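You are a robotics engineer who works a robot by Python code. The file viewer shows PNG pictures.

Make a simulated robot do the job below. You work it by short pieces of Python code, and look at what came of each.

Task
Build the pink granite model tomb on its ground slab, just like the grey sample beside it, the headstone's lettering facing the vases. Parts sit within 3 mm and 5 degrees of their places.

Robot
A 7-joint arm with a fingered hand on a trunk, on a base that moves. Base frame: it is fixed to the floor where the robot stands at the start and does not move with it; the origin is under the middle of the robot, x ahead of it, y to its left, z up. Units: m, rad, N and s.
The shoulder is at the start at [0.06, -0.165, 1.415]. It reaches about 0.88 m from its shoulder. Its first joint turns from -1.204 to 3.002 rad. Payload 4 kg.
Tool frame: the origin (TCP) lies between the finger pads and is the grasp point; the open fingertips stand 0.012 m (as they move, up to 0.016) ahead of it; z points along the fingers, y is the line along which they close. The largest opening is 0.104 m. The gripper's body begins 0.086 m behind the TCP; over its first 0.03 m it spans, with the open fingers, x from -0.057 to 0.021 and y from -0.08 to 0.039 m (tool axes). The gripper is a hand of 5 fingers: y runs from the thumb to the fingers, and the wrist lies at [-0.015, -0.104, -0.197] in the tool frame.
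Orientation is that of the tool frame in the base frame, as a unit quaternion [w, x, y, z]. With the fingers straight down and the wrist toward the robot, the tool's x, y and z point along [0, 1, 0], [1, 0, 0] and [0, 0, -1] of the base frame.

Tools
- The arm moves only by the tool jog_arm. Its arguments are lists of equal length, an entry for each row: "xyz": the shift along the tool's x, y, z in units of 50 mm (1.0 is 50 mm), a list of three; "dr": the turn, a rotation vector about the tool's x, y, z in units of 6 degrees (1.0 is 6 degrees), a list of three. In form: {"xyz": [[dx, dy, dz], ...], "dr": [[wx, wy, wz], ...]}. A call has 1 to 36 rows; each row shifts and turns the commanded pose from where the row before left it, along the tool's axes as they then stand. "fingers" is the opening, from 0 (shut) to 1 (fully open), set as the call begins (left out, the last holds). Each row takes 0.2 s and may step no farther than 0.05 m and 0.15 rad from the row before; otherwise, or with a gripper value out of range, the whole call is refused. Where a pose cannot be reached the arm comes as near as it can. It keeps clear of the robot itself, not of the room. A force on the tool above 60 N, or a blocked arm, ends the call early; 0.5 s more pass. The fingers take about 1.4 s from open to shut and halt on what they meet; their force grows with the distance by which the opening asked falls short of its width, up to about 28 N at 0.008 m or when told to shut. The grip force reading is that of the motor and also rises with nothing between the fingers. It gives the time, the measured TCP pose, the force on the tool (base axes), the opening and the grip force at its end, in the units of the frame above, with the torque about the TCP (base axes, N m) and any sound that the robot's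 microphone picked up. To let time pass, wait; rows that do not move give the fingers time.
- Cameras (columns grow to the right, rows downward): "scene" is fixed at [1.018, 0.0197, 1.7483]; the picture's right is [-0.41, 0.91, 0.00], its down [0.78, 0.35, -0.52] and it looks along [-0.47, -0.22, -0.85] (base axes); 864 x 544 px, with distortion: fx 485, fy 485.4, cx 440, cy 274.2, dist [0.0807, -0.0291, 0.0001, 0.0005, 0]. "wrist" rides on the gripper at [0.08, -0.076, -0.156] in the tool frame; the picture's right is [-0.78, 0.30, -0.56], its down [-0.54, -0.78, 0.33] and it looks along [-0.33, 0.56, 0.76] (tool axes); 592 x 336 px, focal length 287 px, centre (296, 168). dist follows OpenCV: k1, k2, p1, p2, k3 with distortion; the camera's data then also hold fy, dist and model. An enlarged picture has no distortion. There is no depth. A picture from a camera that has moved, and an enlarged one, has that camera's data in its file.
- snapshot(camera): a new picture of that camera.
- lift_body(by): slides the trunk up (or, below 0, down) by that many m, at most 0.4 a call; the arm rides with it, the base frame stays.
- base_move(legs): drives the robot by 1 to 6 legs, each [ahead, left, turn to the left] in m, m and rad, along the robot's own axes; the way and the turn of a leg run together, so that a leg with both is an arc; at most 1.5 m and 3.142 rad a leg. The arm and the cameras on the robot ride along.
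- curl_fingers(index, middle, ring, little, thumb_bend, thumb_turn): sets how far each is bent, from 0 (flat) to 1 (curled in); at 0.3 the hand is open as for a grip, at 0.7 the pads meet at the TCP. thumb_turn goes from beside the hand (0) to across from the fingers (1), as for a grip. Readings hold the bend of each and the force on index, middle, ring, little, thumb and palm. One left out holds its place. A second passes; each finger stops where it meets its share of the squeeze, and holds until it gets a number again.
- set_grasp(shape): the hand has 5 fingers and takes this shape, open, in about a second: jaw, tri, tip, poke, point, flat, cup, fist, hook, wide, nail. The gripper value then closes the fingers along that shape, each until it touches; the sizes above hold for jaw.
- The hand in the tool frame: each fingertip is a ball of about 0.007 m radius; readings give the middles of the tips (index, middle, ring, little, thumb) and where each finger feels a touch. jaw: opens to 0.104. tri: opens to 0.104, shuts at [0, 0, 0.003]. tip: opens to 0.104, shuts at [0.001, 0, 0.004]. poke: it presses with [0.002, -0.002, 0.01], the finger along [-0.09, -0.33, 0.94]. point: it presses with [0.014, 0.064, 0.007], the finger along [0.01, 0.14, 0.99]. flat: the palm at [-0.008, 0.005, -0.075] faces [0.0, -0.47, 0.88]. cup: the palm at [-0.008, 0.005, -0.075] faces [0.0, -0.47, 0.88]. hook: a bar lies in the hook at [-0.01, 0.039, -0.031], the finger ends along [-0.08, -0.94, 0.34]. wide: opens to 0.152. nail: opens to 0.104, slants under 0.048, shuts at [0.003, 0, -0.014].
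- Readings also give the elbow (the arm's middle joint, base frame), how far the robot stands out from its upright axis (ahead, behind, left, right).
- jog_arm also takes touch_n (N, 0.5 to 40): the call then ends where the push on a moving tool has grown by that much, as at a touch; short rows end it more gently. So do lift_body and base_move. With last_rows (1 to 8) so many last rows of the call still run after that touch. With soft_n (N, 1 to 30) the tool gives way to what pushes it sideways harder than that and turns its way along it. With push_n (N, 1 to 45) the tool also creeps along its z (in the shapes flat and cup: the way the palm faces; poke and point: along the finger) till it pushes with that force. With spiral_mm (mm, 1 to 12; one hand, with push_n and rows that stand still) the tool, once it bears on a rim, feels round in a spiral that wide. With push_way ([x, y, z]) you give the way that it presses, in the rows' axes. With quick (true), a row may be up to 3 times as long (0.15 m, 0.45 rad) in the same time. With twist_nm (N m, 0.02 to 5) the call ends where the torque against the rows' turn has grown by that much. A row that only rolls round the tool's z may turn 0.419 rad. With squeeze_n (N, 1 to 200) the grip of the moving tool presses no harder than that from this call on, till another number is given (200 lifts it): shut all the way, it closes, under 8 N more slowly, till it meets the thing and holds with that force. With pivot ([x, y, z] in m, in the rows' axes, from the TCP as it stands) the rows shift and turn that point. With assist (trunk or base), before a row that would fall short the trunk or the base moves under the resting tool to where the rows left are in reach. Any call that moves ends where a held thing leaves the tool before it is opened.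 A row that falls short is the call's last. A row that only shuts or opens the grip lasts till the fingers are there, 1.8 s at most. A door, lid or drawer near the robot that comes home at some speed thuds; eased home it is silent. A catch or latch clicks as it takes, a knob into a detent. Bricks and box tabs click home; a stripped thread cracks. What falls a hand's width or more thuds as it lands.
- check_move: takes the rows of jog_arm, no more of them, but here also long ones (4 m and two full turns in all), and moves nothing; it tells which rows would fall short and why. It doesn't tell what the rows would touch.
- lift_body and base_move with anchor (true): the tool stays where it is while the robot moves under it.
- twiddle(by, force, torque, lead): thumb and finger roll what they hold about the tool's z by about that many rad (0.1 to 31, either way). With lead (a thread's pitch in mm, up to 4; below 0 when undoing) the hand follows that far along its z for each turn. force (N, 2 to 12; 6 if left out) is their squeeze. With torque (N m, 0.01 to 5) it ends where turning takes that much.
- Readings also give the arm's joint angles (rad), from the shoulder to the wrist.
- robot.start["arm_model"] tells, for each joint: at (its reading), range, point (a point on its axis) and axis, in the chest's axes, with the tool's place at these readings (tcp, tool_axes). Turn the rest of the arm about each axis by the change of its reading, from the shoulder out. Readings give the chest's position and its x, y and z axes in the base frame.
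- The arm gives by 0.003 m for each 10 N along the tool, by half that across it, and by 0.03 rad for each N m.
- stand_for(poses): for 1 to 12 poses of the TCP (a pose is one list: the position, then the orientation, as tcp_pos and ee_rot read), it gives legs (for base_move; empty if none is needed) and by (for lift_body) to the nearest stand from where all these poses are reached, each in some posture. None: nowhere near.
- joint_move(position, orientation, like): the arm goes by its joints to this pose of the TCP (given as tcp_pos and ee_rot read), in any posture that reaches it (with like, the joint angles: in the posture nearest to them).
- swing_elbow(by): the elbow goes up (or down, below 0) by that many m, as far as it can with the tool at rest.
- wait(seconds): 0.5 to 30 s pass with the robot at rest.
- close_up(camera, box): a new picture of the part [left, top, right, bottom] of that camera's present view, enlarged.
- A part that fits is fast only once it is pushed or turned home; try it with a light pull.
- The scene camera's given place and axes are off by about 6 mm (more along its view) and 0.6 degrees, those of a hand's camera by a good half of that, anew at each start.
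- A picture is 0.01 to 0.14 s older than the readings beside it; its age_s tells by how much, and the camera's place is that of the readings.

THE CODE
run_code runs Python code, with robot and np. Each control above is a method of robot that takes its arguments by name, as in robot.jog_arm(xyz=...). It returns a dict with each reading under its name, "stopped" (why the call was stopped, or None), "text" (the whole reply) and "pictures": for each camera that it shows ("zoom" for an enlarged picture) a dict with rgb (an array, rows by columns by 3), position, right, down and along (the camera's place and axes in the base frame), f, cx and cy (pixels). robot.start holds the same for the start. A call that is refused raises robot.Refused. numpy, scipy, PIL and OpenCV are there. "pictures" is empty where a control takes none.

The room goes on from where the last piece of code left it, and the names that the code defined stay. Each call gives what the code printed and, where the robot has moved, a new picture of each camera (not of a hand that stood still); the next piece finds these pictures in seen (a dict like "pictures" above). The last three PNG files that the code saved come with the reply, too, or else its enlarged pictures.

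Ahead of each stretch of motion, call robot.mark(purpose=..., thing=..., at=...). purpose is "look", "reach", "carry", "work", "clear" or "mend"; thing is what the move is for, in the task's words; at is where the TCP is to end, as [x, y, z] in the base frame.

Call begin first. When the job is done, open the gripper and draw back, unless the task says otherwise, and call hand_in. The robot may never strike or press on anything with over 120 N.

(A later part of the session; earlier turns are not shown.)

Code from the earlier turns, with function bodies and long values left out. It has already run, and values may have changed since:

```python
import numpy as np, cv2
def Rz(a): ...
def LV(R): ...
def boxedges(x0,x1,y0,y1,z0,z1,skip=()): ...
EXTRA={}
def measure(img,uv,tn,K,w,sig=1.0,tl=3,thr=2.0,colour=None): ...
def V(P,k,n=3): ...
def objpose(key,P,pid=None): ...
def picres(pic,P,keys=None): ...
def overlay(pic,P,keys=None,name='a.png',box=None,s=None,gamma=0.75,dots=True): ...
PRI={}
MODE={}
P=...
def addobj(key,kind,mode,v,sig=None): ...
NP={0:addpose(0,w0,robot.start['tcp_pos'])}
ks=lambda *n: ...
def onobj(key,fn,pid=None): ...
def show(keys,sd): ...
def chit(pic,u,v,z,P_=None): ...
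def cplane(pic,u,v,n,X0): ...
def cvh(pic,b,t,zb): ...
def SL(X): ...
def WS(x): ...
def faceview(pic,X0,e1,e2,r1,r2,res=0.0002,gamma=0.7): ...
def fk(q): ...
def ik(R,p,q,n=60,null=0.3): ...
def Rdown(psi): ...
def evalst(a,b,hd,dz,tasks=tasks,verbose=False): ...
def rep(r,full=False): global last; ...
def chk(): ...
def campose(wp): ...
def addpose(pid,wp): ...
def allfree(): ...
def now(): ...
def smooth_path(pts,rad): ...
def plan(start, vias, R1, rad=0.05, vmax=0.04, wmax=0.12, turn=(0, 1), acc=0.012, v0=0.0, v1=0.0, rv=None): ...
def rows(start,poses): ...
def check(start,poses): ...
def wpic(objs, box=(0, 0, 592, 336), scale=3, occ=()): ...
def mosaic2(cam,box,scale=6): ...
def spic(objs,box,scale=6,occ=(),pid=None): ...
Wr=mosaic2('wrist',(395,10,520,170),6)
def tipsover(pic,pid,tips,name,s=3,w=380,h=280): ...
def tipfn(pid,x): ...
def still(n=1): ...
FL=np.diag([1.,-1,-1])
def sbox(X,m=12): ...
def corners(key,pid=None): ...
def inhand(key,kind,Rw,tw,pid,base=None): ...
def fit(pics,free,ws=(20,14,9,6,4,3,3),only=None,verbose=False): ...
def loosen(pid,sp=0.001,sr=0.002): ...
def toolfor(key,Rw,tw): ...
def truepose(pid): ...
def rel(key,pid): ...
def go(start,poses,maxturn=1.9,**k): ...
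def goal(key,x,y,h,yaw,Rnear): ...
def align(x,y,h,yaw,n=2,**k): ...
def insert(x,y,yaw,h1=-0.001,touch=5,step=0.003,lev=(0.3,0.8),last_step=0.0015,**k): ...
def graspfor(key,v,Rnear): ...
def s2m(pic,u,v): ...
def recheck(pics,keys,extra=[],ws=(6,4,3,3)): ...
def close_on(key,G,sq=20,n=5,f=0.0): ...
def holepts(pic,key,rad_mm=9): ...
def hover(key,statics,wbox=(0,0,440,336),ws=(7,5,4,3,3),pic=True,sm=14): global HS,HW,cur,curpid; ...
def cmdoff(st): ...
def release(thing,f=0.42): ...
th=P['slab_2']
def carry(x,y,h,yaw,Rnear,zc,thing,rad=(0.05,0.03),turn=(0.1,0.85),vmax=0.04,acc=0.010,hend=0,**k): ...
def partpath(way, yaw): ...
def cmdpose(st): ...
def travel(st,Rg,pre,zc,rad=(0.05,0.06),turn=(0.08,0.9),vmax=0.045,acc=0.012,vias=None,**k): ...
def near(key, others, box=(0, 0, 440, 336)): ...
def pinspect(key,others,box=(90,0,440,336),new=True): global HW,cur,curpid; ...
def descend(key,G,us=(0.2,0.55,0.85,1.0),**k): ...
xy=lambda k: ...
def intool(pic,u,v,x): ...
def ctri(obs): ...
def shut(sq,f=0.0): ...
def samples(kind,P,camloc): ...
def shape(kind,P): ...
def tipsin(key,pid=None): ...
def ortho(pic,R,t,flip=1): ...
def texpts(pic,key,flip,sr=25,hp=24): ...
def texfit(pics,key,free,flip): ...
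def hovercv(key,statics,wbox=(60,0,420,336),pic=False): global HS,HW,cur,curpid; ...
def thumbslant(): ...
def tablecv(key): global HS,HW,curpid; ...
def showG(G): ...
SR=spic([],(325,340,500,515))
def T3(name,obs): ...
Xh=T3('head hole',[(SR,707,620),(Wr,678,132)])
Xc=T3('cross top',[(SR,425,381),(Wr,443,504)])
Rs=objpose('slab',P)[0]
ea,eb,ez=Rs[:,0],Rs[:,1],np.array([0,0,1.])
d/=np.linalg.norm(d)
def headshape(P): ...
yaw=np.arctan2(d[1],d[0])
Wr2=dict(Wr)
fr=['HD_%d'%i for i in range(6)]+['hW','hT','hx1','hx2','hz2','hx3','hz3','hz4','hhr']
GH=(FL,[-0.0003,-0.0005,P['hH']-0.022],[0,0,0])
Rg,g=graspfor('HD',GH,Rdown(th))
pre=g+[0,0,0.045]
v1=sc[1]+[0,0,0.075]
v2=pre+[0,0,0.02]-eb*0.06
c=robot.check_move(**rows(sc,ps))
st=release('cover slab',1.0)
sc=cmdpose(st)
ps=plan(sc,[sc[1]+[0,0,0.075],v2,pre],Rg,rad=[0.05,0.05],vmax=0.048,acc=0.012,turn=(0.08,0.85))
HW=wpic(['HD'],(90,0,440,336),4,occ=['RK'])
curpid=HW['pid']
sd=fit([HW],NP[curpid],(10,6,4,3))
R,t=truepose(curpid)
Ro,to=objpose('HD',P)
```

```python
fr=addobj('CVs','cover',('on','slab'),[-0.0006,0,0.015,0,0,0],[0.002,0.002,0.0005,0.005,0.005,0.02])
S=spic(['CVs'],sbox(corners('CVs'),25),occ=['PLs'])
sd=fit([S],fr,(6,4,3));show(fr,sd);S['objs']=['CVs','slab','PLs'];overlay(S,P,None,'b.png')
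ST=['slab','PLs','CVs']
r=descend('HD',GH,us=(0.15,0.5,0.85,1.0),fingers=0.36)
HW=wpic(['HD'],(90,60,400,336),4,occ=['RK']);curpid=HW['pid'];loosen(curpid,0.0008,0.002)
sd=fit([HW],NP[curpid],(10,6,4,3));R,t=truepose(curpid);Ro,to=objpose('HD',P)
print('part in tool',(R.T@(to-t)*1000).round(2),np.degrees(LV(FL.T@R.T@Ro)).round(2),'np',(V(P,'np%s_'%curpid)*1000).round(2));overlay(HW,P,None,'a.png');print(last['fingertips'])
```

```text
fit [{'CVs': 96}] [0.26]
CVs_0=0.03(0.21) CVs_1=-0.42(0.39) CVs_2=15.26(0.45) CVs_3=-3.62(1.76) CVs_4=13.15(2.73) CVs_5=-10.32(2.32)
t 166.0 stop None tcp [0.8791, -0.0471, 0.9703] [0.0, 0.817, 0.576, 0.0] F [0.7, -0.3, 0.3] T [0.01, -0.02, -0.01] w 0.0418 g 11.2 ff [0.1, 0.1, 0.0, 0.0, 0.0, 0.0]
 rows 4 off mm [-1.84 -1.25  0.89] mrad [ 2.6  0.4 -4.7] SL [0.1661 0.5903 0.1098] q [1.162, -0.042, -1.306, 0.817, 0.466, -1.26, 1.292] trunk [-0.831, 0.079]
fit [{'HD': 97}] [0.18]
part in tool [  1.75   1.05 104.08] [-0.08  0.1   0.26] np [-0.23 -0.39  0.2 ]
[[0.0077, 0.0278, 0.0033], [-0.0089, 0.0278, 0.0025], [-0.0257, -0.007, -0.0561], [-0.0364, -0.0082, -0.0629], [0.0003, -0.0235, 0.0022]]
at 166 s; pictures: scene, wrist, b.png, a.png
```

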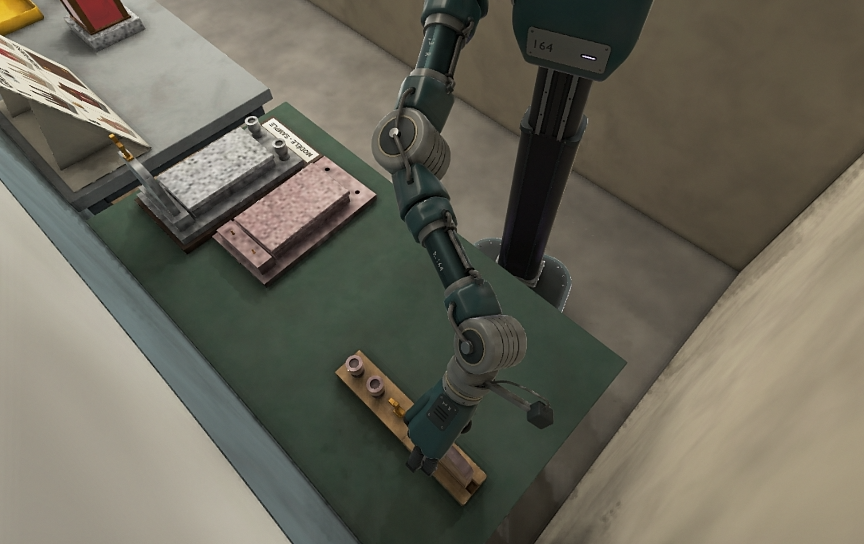

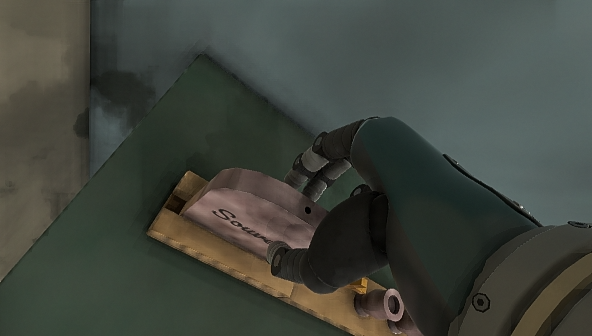

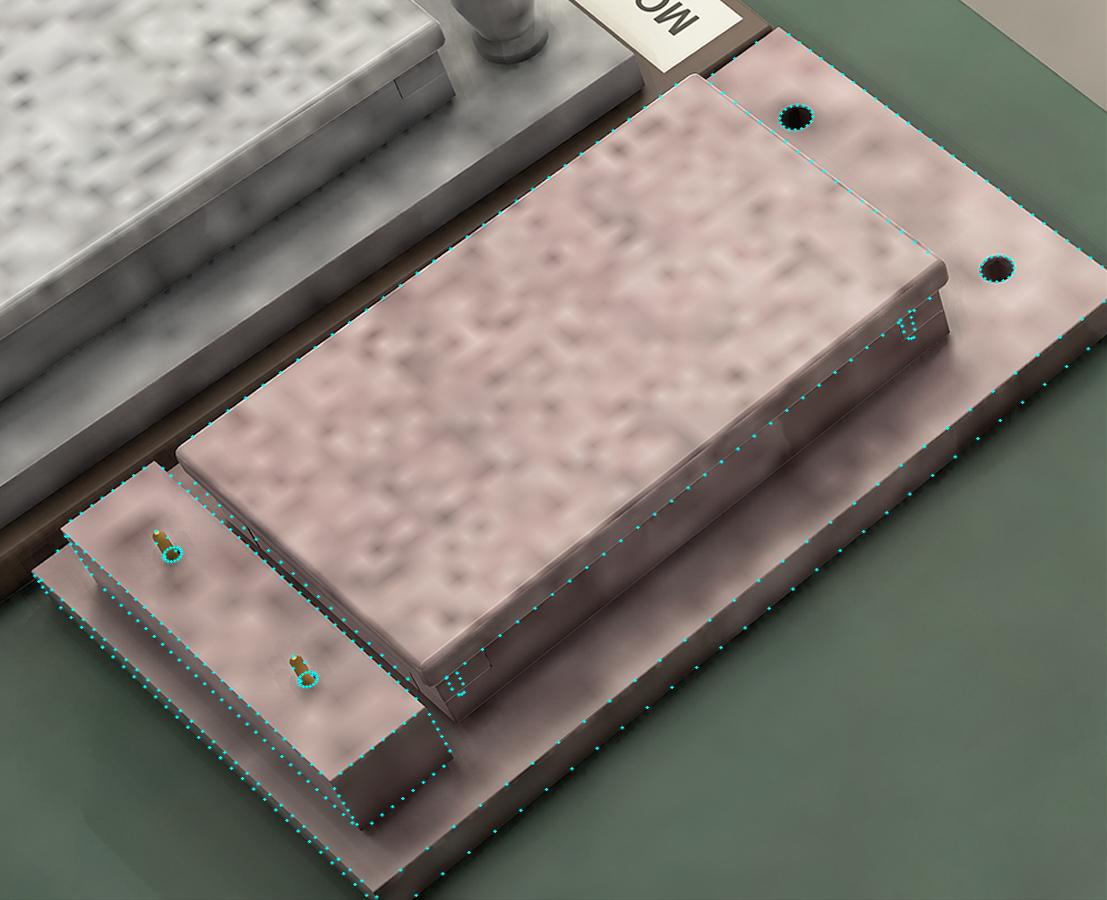

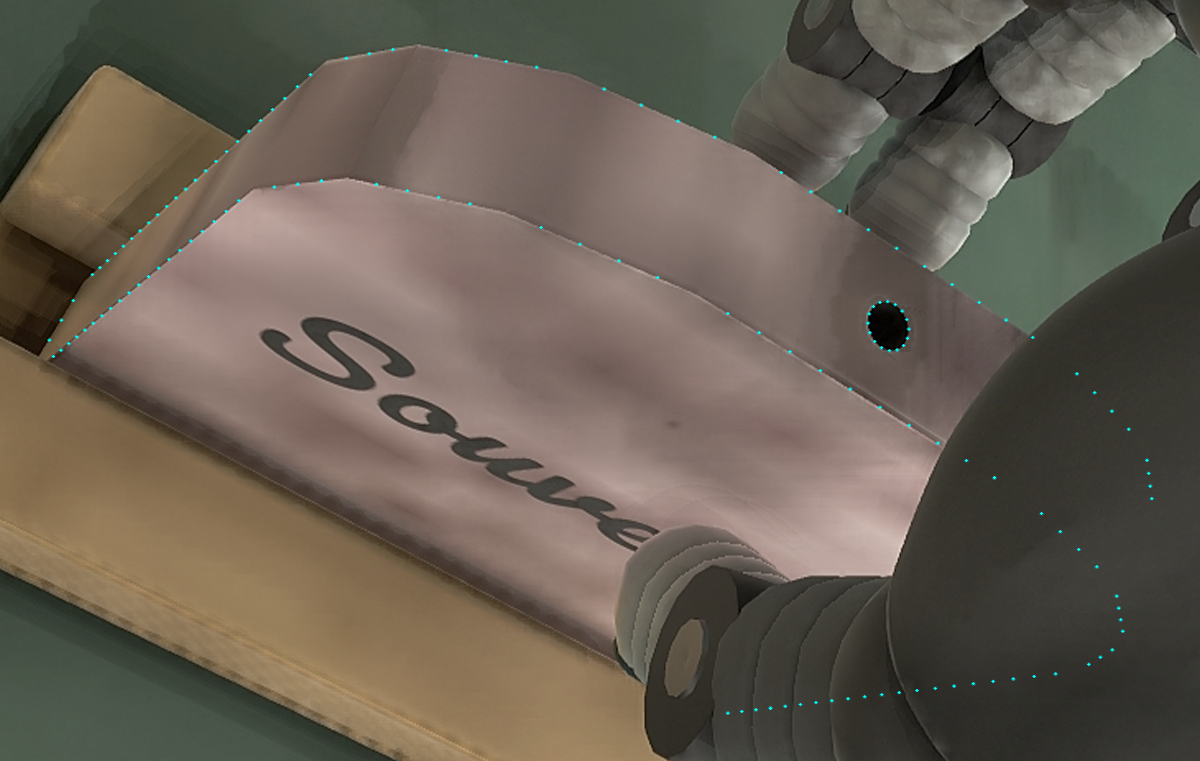

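```python
r=shut(25)
R,t=now();Ro,to=objpose('HD',P)
addobj('hHD','head',('hand',FL),np.r_[R.T@(to-t),LV(FL.T@R.T@Ro)],[0.003]*3+[0.04]*3)
HW=wpic(['hHD'],(90,60,400,336),4,occ=['RK']);curpid=HW['pid'];loosen(curpid,0.0008,0.002)
hk=['hHD_%d'%i for i in range(6)]
sd=fit([HW],hk,(14,10,6,4,3));show(hk,sd);cur='hHD';rel(cur,curpid);overlay(HW,P,None,'a.png');
```

```text
t 167.7 stop None tcp [0.8795, -0.0472, 0.97] [-0.001, 0.817, 0.576, 0.0] F [0.2, -0.8, -0.4] T [0.01, -0.05, -0.04] w 0.0103 g 25.3 ff [10.6, 9.1, 0.1, 0.1, 18.9, 0.1]
[[0.0073, 0.0077, 0.0037], [-0.0081, 0.0078, 0.0028], None, None, [0.0008, -0.0085, 0.0026]] [[0.0083, 0.0132, 0.0038], [-0.0077, 0.0129, 0.0031], [-0.0254, -0.0067, -0.0575], [-0.0359, -0.0083, -0.0643], [0.0003, -0.0134, 0.0032]]
fit [{'hHD': 107}] [0.25]
hHD_0=1.79(0.14) hHD_1=0.69(0.25) hHD_2=103.83(0.41) hHD_3=-2.40(2.69) hHD_4=1.68(2.12) hHD_5=4.32(2.20)
 part on slab mm [166.89 592.07 -10.22] yaw 88.40 roll 0.05 pitch 0.00 deg
  holes [array([167.87, 627.09, -10.22]), array([165.91, 557.04, -10.22])]
at 168 s; pictures: scene, wrist, a.png
```

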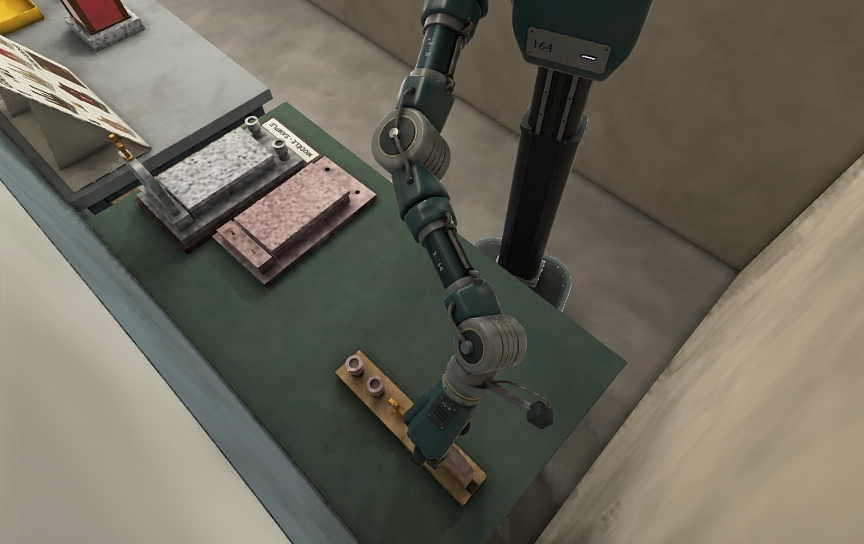

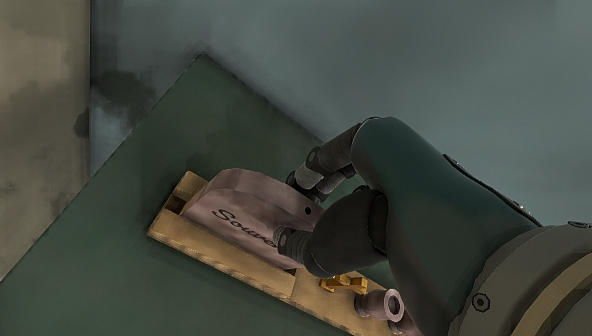

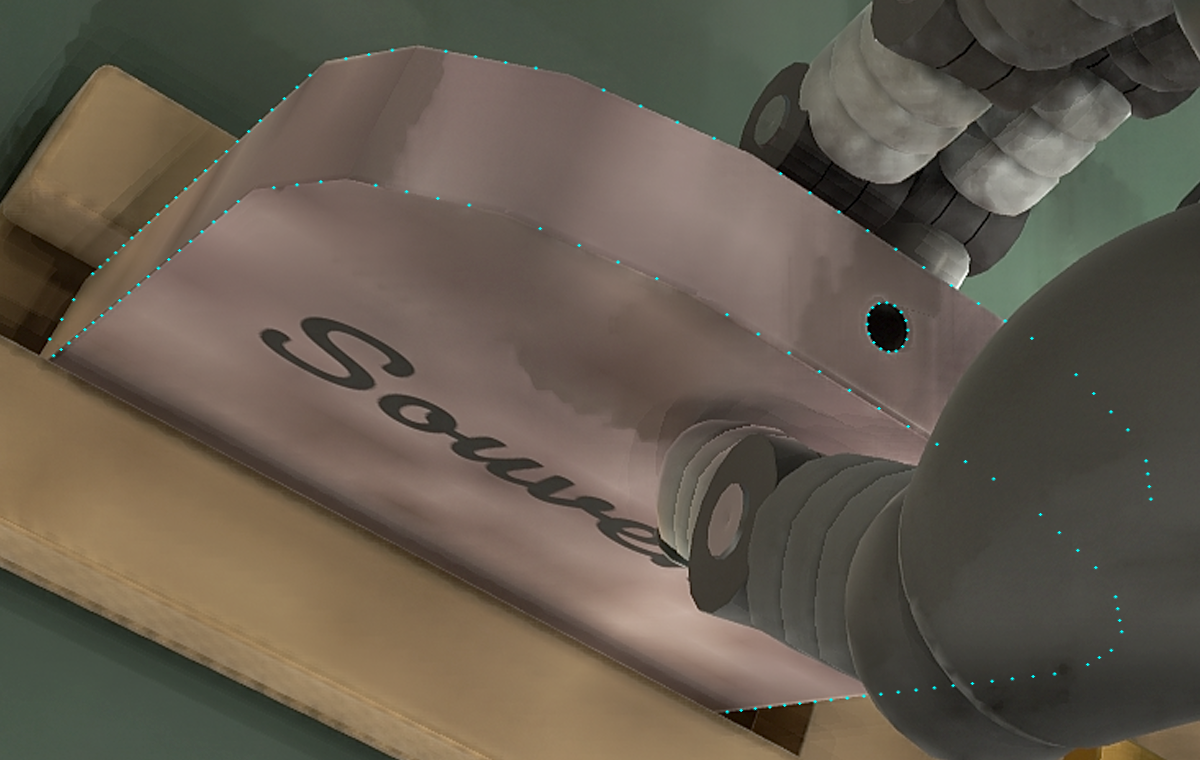

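```python
st=truepose(curpid);Rt,pt=goal(cur,P['px'],0,0.054,np.pi/2,st[0]);print(SL(pt),np.degrees(LV(Rt@st[0].T)))
robot.mark(purpose='carry',thing='headstone',at=(pt-[0,0,0.0244]).tolist())
sc=cmdpose(st);zc=sc[1][2]+0.094
ps0=[(sc[0],sc[1]+[0,0,z]) for z in(0.002,0.007,0.015,0.026)]
ps=ps0+plan(ps0[-1],[np.r_[sc[1][:2],zc],np.r_[pt[:2],zc]+eb*0.10,pt],Rt,rad=[0.035,0.08],vmax=0.042,acc=0.009,turn=(0.15,0.85),v0=0.012)
v=V(P,cur+'_',6);print([(SL(p+R@v[:3])*1000).round().tolist() for R,p in ps])
r=go(sc,ps,maxturn=0.2)
hover(cur,ST,wbox=(40,40,400,336))
```

```text
[ 0.1308 -0.002   0.1736] [-0.0116 -0.0457  1.5994]
 commanded - true mm [ 1.34 -0.37  0.34] mrad [-3.3 -0.5  0.3]
[[168.0, 592.0, 8.0], [168.0, 592.0, 13.0], [168.0, 592.0, 21.0], [168.0, 592.0, 32.0], [168.0, 592.0, 48.0], [168.0, 591.0, 74.0], [167.0, 571.0, 98.0], [164.0, 530.0, 100.0], [161.0, 488.0, 100.0], [157.0, 447.0, 100.0], [154.0, 405.0, 100.0], [151.0, 363.0, 100.0], [148.0, 322.0, 100.0], [145.0, 280.0, 100.0], [142.0, 239.0, 100.0], [139.0, 197.0, 100.0], [136.0, 155.0, 99.0], [133.0, 114.0, 96.0], [132.0, 74.0, 90.0], [131.0, 42.0, 82.0], [131.0, 20.0, 76.0], [131.0, 6.0, 72.0], [131.0, 0.0, 70.0]]
t 172.8 stop None tcp [0.6667, -0.6007, 1.0339] [-0.002, 0.809, 0.588, 0.001] F [-0.1, -0.3, -5.7] T [-0.02, 0.01, 0.0] w 0.0085 g 25.5 ff [12.2, 10.3, 0.0, 0.0, 22.6, 0.1]
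 rows 23 off mm [0.59 0.53 0.4 ] mrad [ 4.5 -2.3 -0.3] SL [ 0.1312 -0.0013  0.174 ] q [0.833, 1.545, -1.121, 1.742, 1.058, -0.761, 0.756] trunk [-0.831, 0.079]
fit [{'slab': 27, 'PLs': 78, 'CVs': 27}] [0.57]
holes found 1 1
fit [{'hHD#38': 123, 'slab': 29, 'PLs': 79, 'CVs': 22}, {'hHD#38': 124}] [0.46, 0.63]
hHD#38_0=-0.48(0.09) hHD#38_1=-0.44(0.08) hHD#38_2=105.23(0.25) hHD#38_3=12.85(0.92) hHD#38_4=23.52(1.37) hHD#38_5=5.87(1.06) nr64_0=0.42(1.26) nr64_1=0.64(1.15) nr64_2=-0.44(0.77) np64_0=-0.82(0.17) np64_1=-1.13(0.19) np64_2=0.48(0.22)
 part on slab mm [130.06  -2.36  53.47] yaw 90.06 roll 0.87 pitch 0.95 deg
  holes [array([130.03,  32.67,  52.89]), array([130.1 , -37.39,  54.05])]
at 173 s; pictures: scene, wrist, a.png, b.png
```

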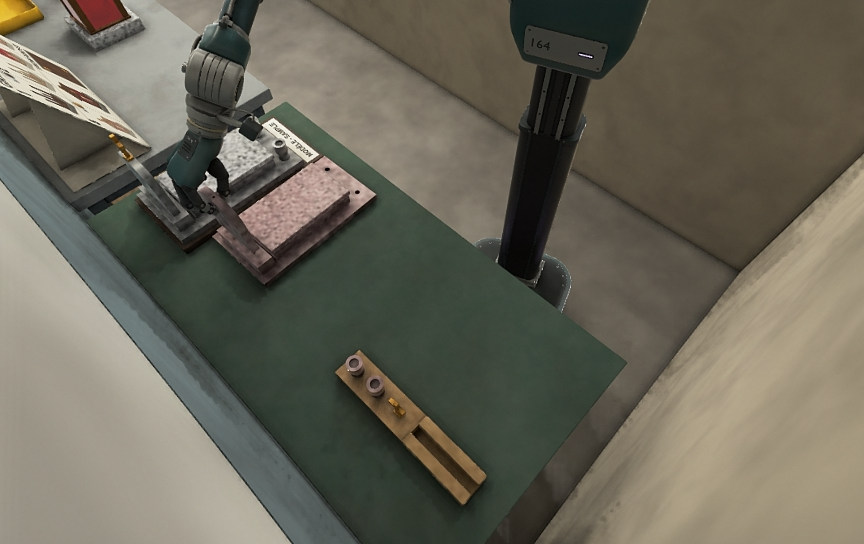

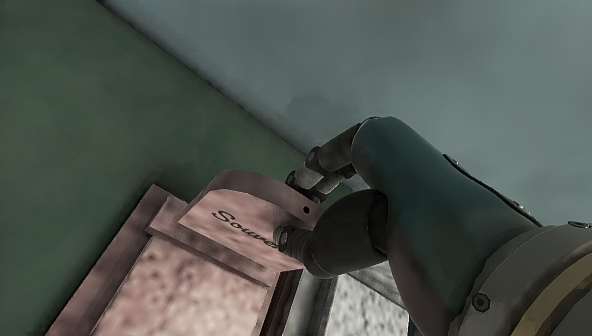

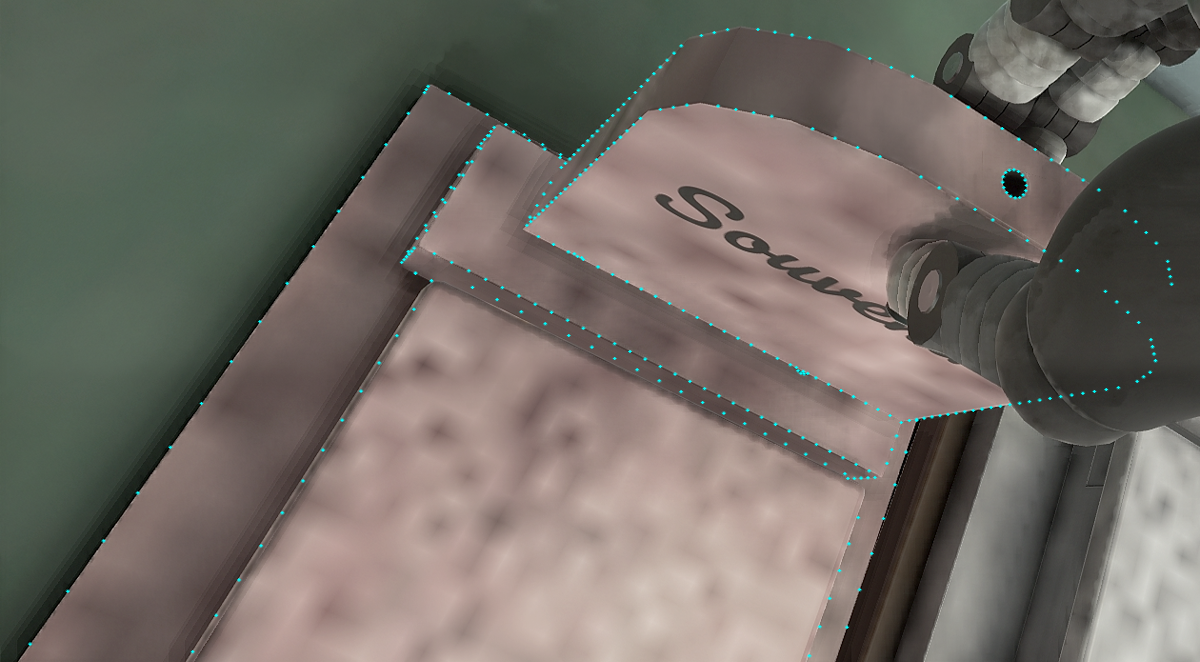

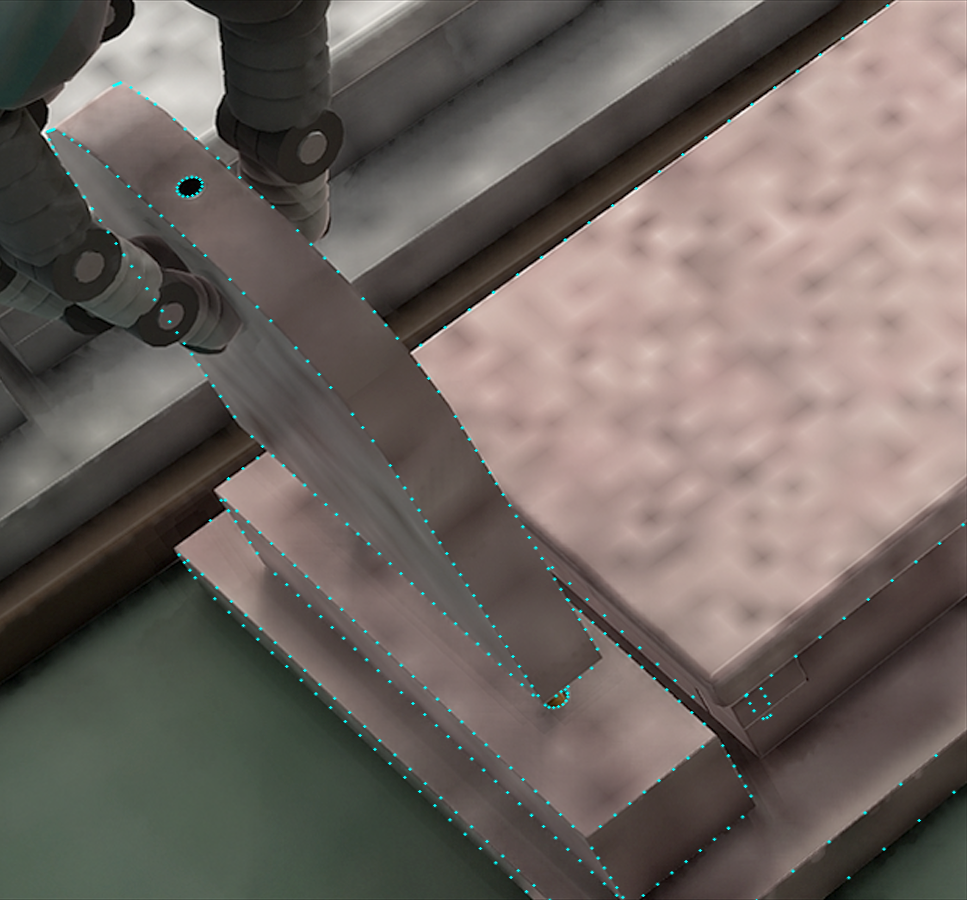

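```python
hk=[cur+'_%d'%i for i in range(6)];cvk=['CVs_%d'%i for i in range(6)]
HS['objs']=[cur,'CVs'];HS['occ']=['slab','PLs']
fr=hk+NP[curpid]+['hH']+cvk
sd=fit([HW,HS,S],fr,(5,4,3,3));show(fr,sd);rel(cur,curpid)
for p in (HW,HS):
    print({k:round(float(np.median(abs(picres(p,P,[k])))),2) for k in p['A']})
overlay(HW,P,None,'a.png');HS['objs']=[cur]+ST;overlay(HS,P,None,'b.png');
```

```text
fit [{'hHD#38': 120, 'slab': 26, 'PLs': 79, 'CVs': 19}, {'hHD#38': 123, 'CVs': 38}, {'CVs': 96, 'slab': 142, 'PLs': 147}] [0.29, 0.43, 0.29]
hHD#38_0=-0.52(0.10) hHD#38_1=-0.42(0.08) hHD#38_2=105.48(0.33) hHD#38_3=12.08(1.16) hHD#38_4=24.43(1.51) hHD#38_5=6.13(1.07) nr64_0=-0.29(1.29) nr64_1=1.35(1.29) nr64_2=-1.22(0.81) np64_0=-0.73(0.18) np64_1=-0.99(0.20) np64_2=0.42(0.22) hH=125.46(0.33) CVs_0=0.54(0.13) CVs_1=0.08(0.17) CVs_2=15.84(0.20) CVs_3=-2.92(1.40) CVs_4=12.60(2.04) CVs_5=-9.20(1.69)
 part on slab mm [130.08  -2.32  53.17] yaw 90.03 roll 0.85 pitch 1.05 deg
  holes [array([130.06,  32.71,  52.52]), array([130.1 , -37.35,  53.81])]
{'hHD#38': 0.29, 'slab': 0.29, 'PLs': 0.29, 'CVs': 0.29}
{'hHD#38': 0.43, 'CVs': 0.43}
at 173 s; pictures: a.png, b.png
```

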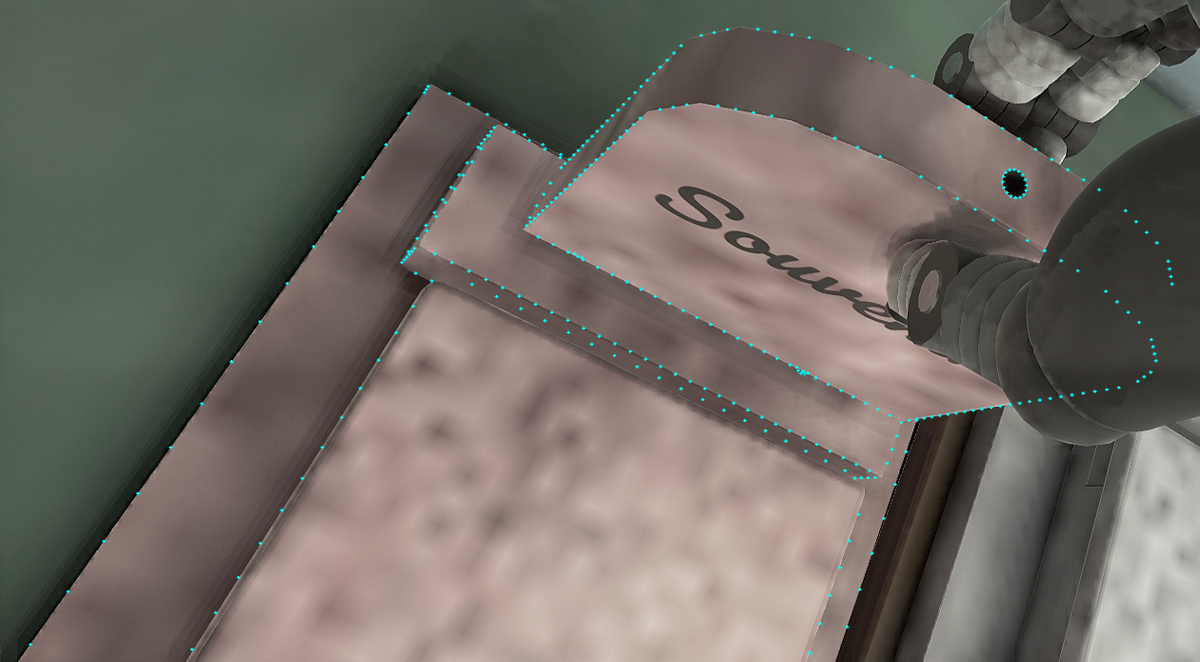

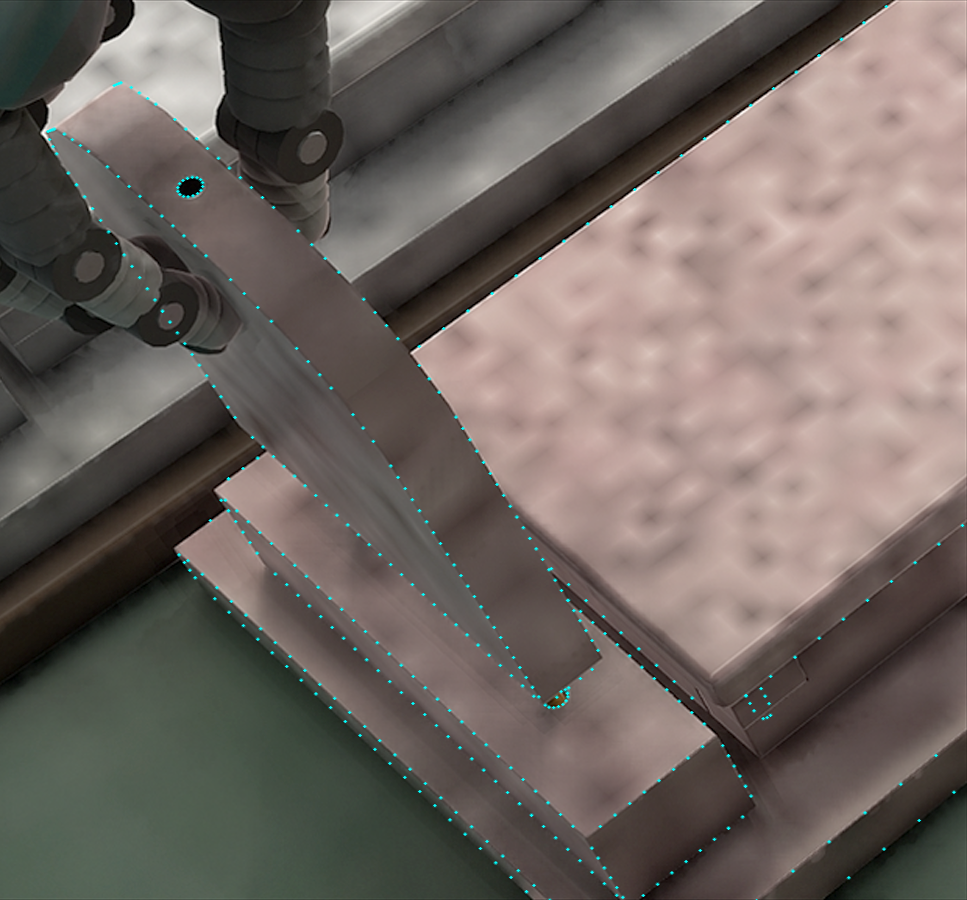

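```python
align(0.1311,0.0,0.044,np.pi/2,n=3)
hover(cur,['slab','PLs'],wbox=(40,80,400,336),pic=False)
```

```text
step mm [-0.41  0.53 -9.19] deg [ 0.74 -1.13 -0.02]
t 173.8 stop None tcp [0.6647, -0.5998, 1.0256] [-0.002, 0.808, 0.589, 0.013] F [0.4, 0.5, -5.6] T [-0.02, 0.05, 0.0] w 0.0085 g 24.6 ff [12.1, 10.4, 0.0, 0.0, 22.6, 0.0]
 rows 3 off mm [ 0.38  0.01 -0.64] mrad [-1.3 -0.3  2.7] SL [ 0.1306 -0.0019  0.1646] q [0.812, 1.548, -1.134, 1.737, 1.044, -0.705, 0.78] trunk [-0.831, 0.079]
fit [{'slab': 26, 'PLs': 102}] [0.43]
holes found 1 1
fit [{'hHD#39': 126, 'slab': 28, 'PLs': 101}, {'hHD#39': 127}] [0.5, 0.73]
hHD#39_0=-0.82(0.09) hHD#39_1=-0.54(0.08) hHD#39_2=105.80(0.25) hHD#39_3=14.41(0.93) hHD#39_4=26.11(1.38) hHD#39_5=4.29(1.09) nr65_0=0.57(1.40) nr65_1=0.15(1.16) nr65_2=-1.86(0.85) np65_0=-1.00(0.17) np65_1=-0.70(0.21) np65_2=-0.20(0.23)
 part on slab mm [130.63  -1.2   42.83] yaw 89.94 roll 0.12 pitch 0.13 deg
  holes [array([130.66,  33.84,  42.75]), array([130.6 , -36.24,  42.91])]
at 174 s; pictures: scene, wrist, a.png
```

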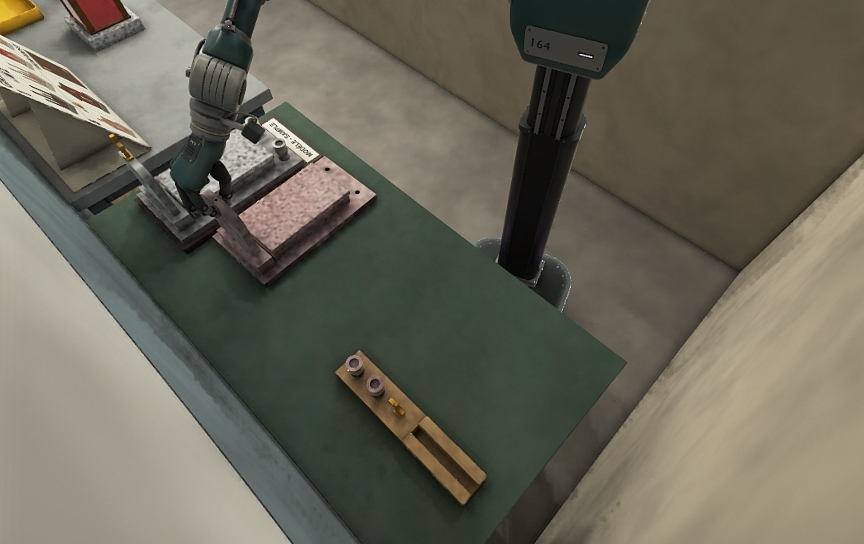

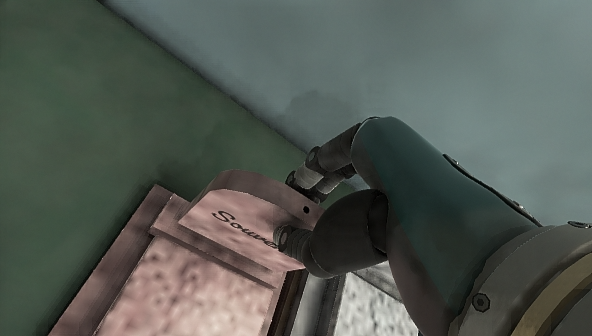

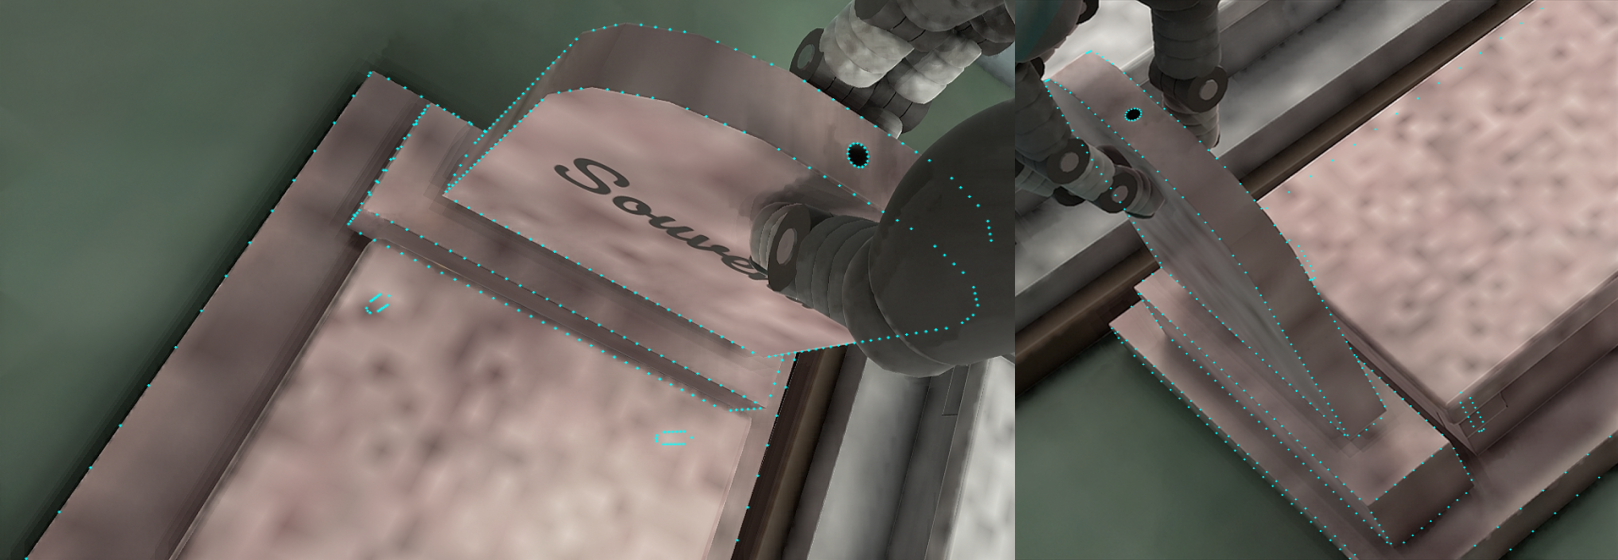

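```python
st=truepose(curpid);Ro,to=objpose(cur,P,curpid);dxy=WS([0.1311,0.0,0])-to;dxy[2]=0;print(dxy)
ps=[(st[0],st[1]+dxy-[0,0,z/1000]) for z in(0,1.2,2.7,4.5,7,9.5,11.5,13,14.3,15.5,16.5)]
r=go(st,ps,maxturn=0.2,touch_n=6)
hover(cur,['slab','PLs'],wbox=(40,80,400,336),pic=False)
```

```text
[0.0008 0.001  0.    ]
t 176.2 stop None tcp [0.665, -0.5973, 1.0108] [0.0, 0.809, 0.588, 0.013] F [-0.4, -0.4, -1.2] T [-0.01, 0.0, 0.04] w 0.0086 g 25.2 ff [12.1, 10.7, 0.0, 0.1, 22.9, 0.0]
 rows 11 off mm [0.38 0.5  2.21] mrad [-2.2 -3.1  3.2] SL [ 0.1305 -0.0011  0.1501] q [0.791, 1.527, -1.147, 1.717, 1.011, -0.677, 0.805] trunk [-0.831, 0.079]
fit [{'slab': 28, 'PLs': 100}] [0.77]
holes found 1 1
fit [{'hHD#40': 115, 'slab': 27, 'PLs': 99}, {'hHD#40': 121}] [0.35, 0.59]
hHD#40_0=-1.26(0.09) hHD#40_1=-0.95(0.08) hHD#40_2=105.34(0.25) hHD#40_3=15.09(1.03) hHD#40_4=24.29(1.41) hHD#40_5=-14.16(1.14) nr66_0=1.56(1.16) nr66_1=3.16(1.28) nr66_2=-0.78(0.87) np66_0=0.14(0.16) np66_1=-0.09(0.16) np66_2=0.34(0.21)
 part on slab mm [131.06   0.04  29.33] yaw 89.03 roll 0.16 pitch 0.06 deg
  holes [array([131.65,  35.07,  29.29]), array([130.46, -35.  ,  29.37])]
at 176 s; pictures: scene, wrist, a.png
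```

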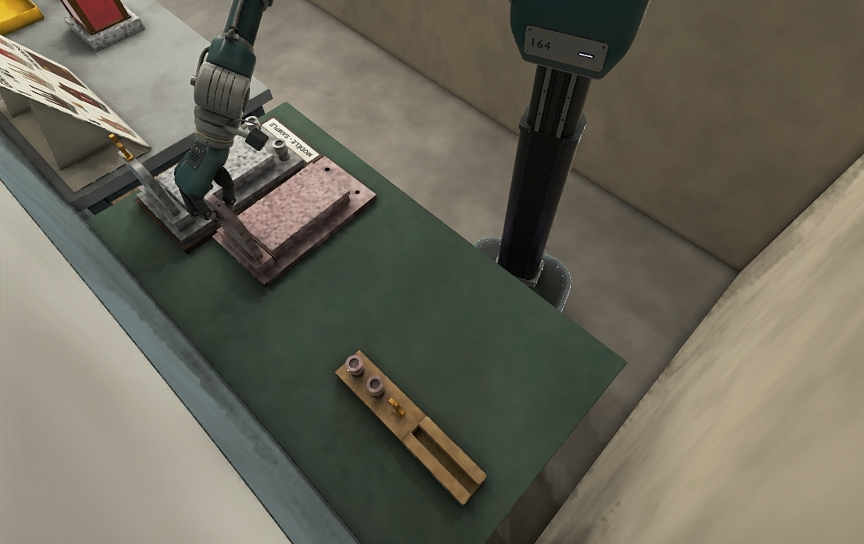

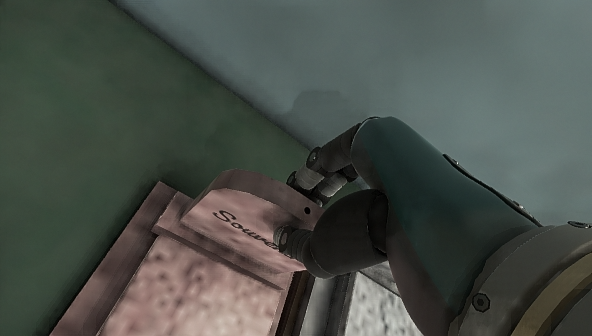

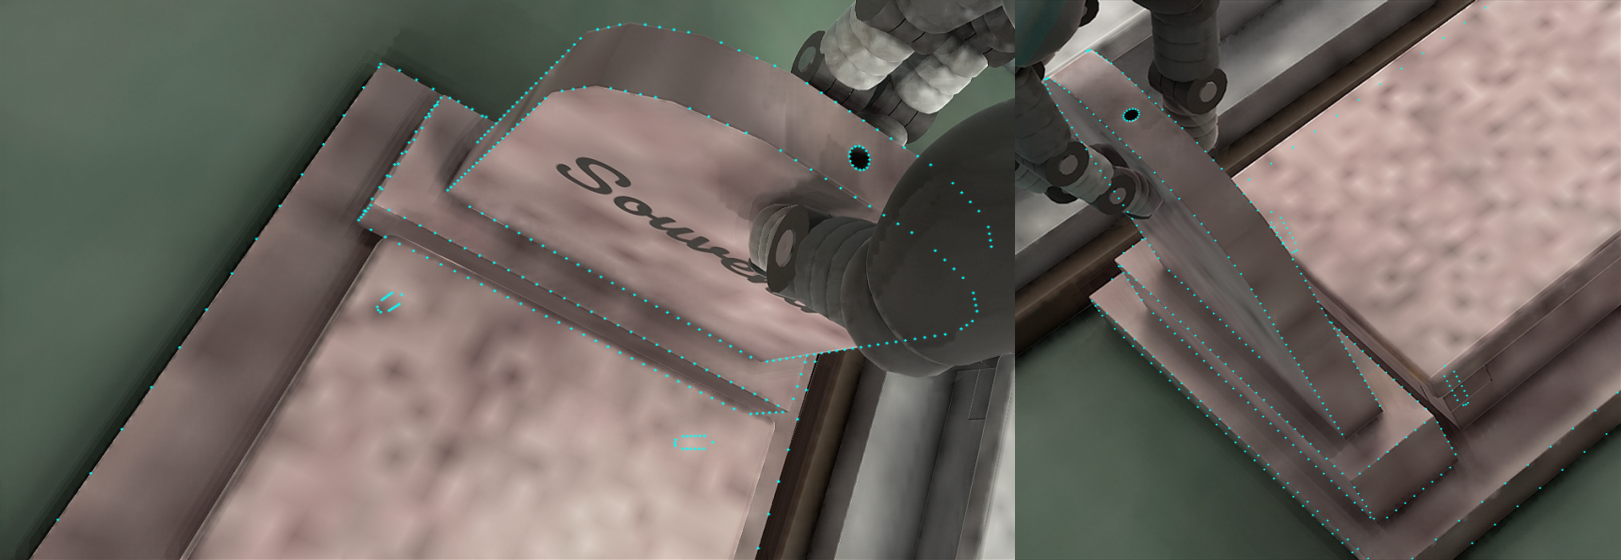

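```python
from scipy import ndimage as ndi
for k,v in dict(xH=0.0565,xb=0.0078,xa=0.036,xz=0.0388,xt=0.0074,xs=0.0074,fL=0.018,fW=0.012,fH=0.004).items(): P[k]=v;PRI[k]=(v,0.0012)
def crossshape(P):
    b=P['xb']/2;B=[(-b,b,-b,b,P['fH'],P['xH']),(-P['xa']/2,P['xa']/2,-P['xt']/2,P['xt']/2,P['xz']-P['xs']/2,P['xz']+P['xs']/2),(-P['fL']/2,P['fL']/2,-P['fW']/2,P['fW']/2,0,P['fH'])]
    E=np.concatenate([np.array(boxedges(*x)) for x in B]);return E,[],[],B
EXTRA['cross']=crossshape
_samples2=samples;_measure=measure;CURK=[None]
def samples(kind,P,camloc):
    CURK[0]=kind
    if kind=='cross':
        E=shape(kind,P)[0];X=[];T=[]
        ns=[9 if i%12<12 else 3 for i in range(len(E))]
        for (a,b),n in zip(E,CRN):
            u=((np.arange(n)+0.5)/n*0.84+0.08)[:,None];X.append(a+(b-a)*u);T.append(np.tile((b-a)/np.linalg.norm(b-a),(n,1)))
        X=np.concatenate(X);return X,np.concatenate(T),np.zeros(len(X),int)
    if kind=='vase': return vasesamples(P,camloc)
    return _samples2(kind,P,camloc)
CRN=[int(np.clip(np.linalg.norm(b-a)/0.002,2,24)) for a,b in crossshape(P)[0]]
def goldness(c): return (c[...,0]*0.5+c[...,1]*0.5-c[...,2])/(c[...,0]*0.5+c[...,1]*0.5+12)
def measure(img,uv,tn,K,w,sig=1.0,**k):
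    if CURK[0]!='cross': return _measure(img,uv,tn,K,w,sig,**k)
    nn=np.stack([-tn[:,1],tn[:,0]],1);s=np.arange(-w-5,w+5.01,0.5);a=np.linspace(-2,2,5)
    G=(uv[:,None,None]+s[None,:,None,None]*nn[:,None,None]+a[None,None,:,None]*tn[:,None,None]-0.5).astype(np.float32)
    g=cv2.remap(img.astype(np.float32),G[...,0].reshape(len(uv),-1),G[...,1].reshape(len(uv),-1),cv2.INTER_LINEAR).reshape(len(uv),len(s),5,3).mean(2)
    go_=goldness(g);d=np.linalg.norm(ndi.gaussian_filter1d(g,2*sig,axis=1,order=1),axis=2)*2
    side=np.zeros_like(d,bool);A=go_[:,:-12];Bc=go_[:,12:];side[:,6:-6]=(np.maximum(A,Bc)>GT[0])&(abs(A-Bc)>0.13)&(np.minimum(A,Bc)<GT[0])
    sc=d*side*(abs(s)<=w)*np.exp(-0.5*(s/(1.5*w))**2);i=sc.argmax(1).clip(1,len(s)-2);r=np.arange(len(uv))
    den=d[r,i-1]-2*d[r,i]+d[r,i+1];off=np.clip(0.5*(d[r,i-1]-d[r,i+1])/np.where(abs(den)>1e-9,den,1e-9),-1,1)
    ok=(sc[r,i]>2)&(d[r,i]>=d[r,i-1])&(d[r,i]>=d[r,i+1])
    return uv+(s[i]+0.5*off)[:,None]*nn,nn,ok
GT=[0.44]
for nm,p,pts in(('SR',SR,[(425,381),(460,425),(412,415),(380,420),(440,452)]),('Wr',Wr,[(300,580),(420,510),(230,615),(200,560),(400,470)])):
    print(nm,[(p['rgb'][v,u].tolist(),round(float(goldness(p['rgb'][v,u].astype(float))),2)) for u,v in pts])
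yaw=P['HD_5']
addobj('CR','cross',('free',),[Xc[0],Xc[1],P['zt']+0.0195,0,0,yaw],[0.003,0.003,0.002,0.015,0.015,0.05])
SR.update(objs=['CR'],occ=[],A={});Wr2.update(objs=['CR'],occ=[],A={})
fr=['CR_%d'%i for i in range(6)]+['xH','xb','xa','xz','xt','xs','fL','fW','fH']
sd=fit([SR,Wr2],fr,(7,5,4,3,3));show(fr,sd);Ro,to=objpose('CR',P);print(SL(to),np.degrees(LV(Rs.T@Ro@Rz(-np.pi/2))))
a=overlay(SR,P,None,'a.png',box=(340,320,520,490));b=overlay(Wr2,P,None,'b.png',box=(190,460,470,670))
```

```text
SR [([173, 122, 49], 0.62), ([156, 111, 45], 0.61), ([82, 56, 22], 0.58), ([120, 95, 65], 0.36), ([90, 60, 18], 0.66)]
Wr [([79, 53, 14], 0.67), ([85, 64, 23], 0.6), ([146, 105, 50], 0.55), ([133, 102, 64], 0.41), ([45, 53, 43], 0.1)]
fit [{'CR': 61}, {'CR': 89}] [0.58, 0.17]
CR_0=843.98(0.15) CR_1=-148.30(0.14) CR_2=880.21(0.16) CR_3=2.91(3.53) CR_4=4.61(5.17) CR_5=1233.47(8.69) xH=55.62(0.21) xb=7.38(0.09) xa=35.65(0.42) xz=37.80(0.17) xt=7.19(0.21) xs=7.54(0.20) fL=17.55(0.37) fW=11.35(0.25) fH=4.41(0.24)
[0.164  0.4819 0.0198] [-0.2616  0.1707 -1.6247]
at 176 s; pictures: a.png, b.png
```

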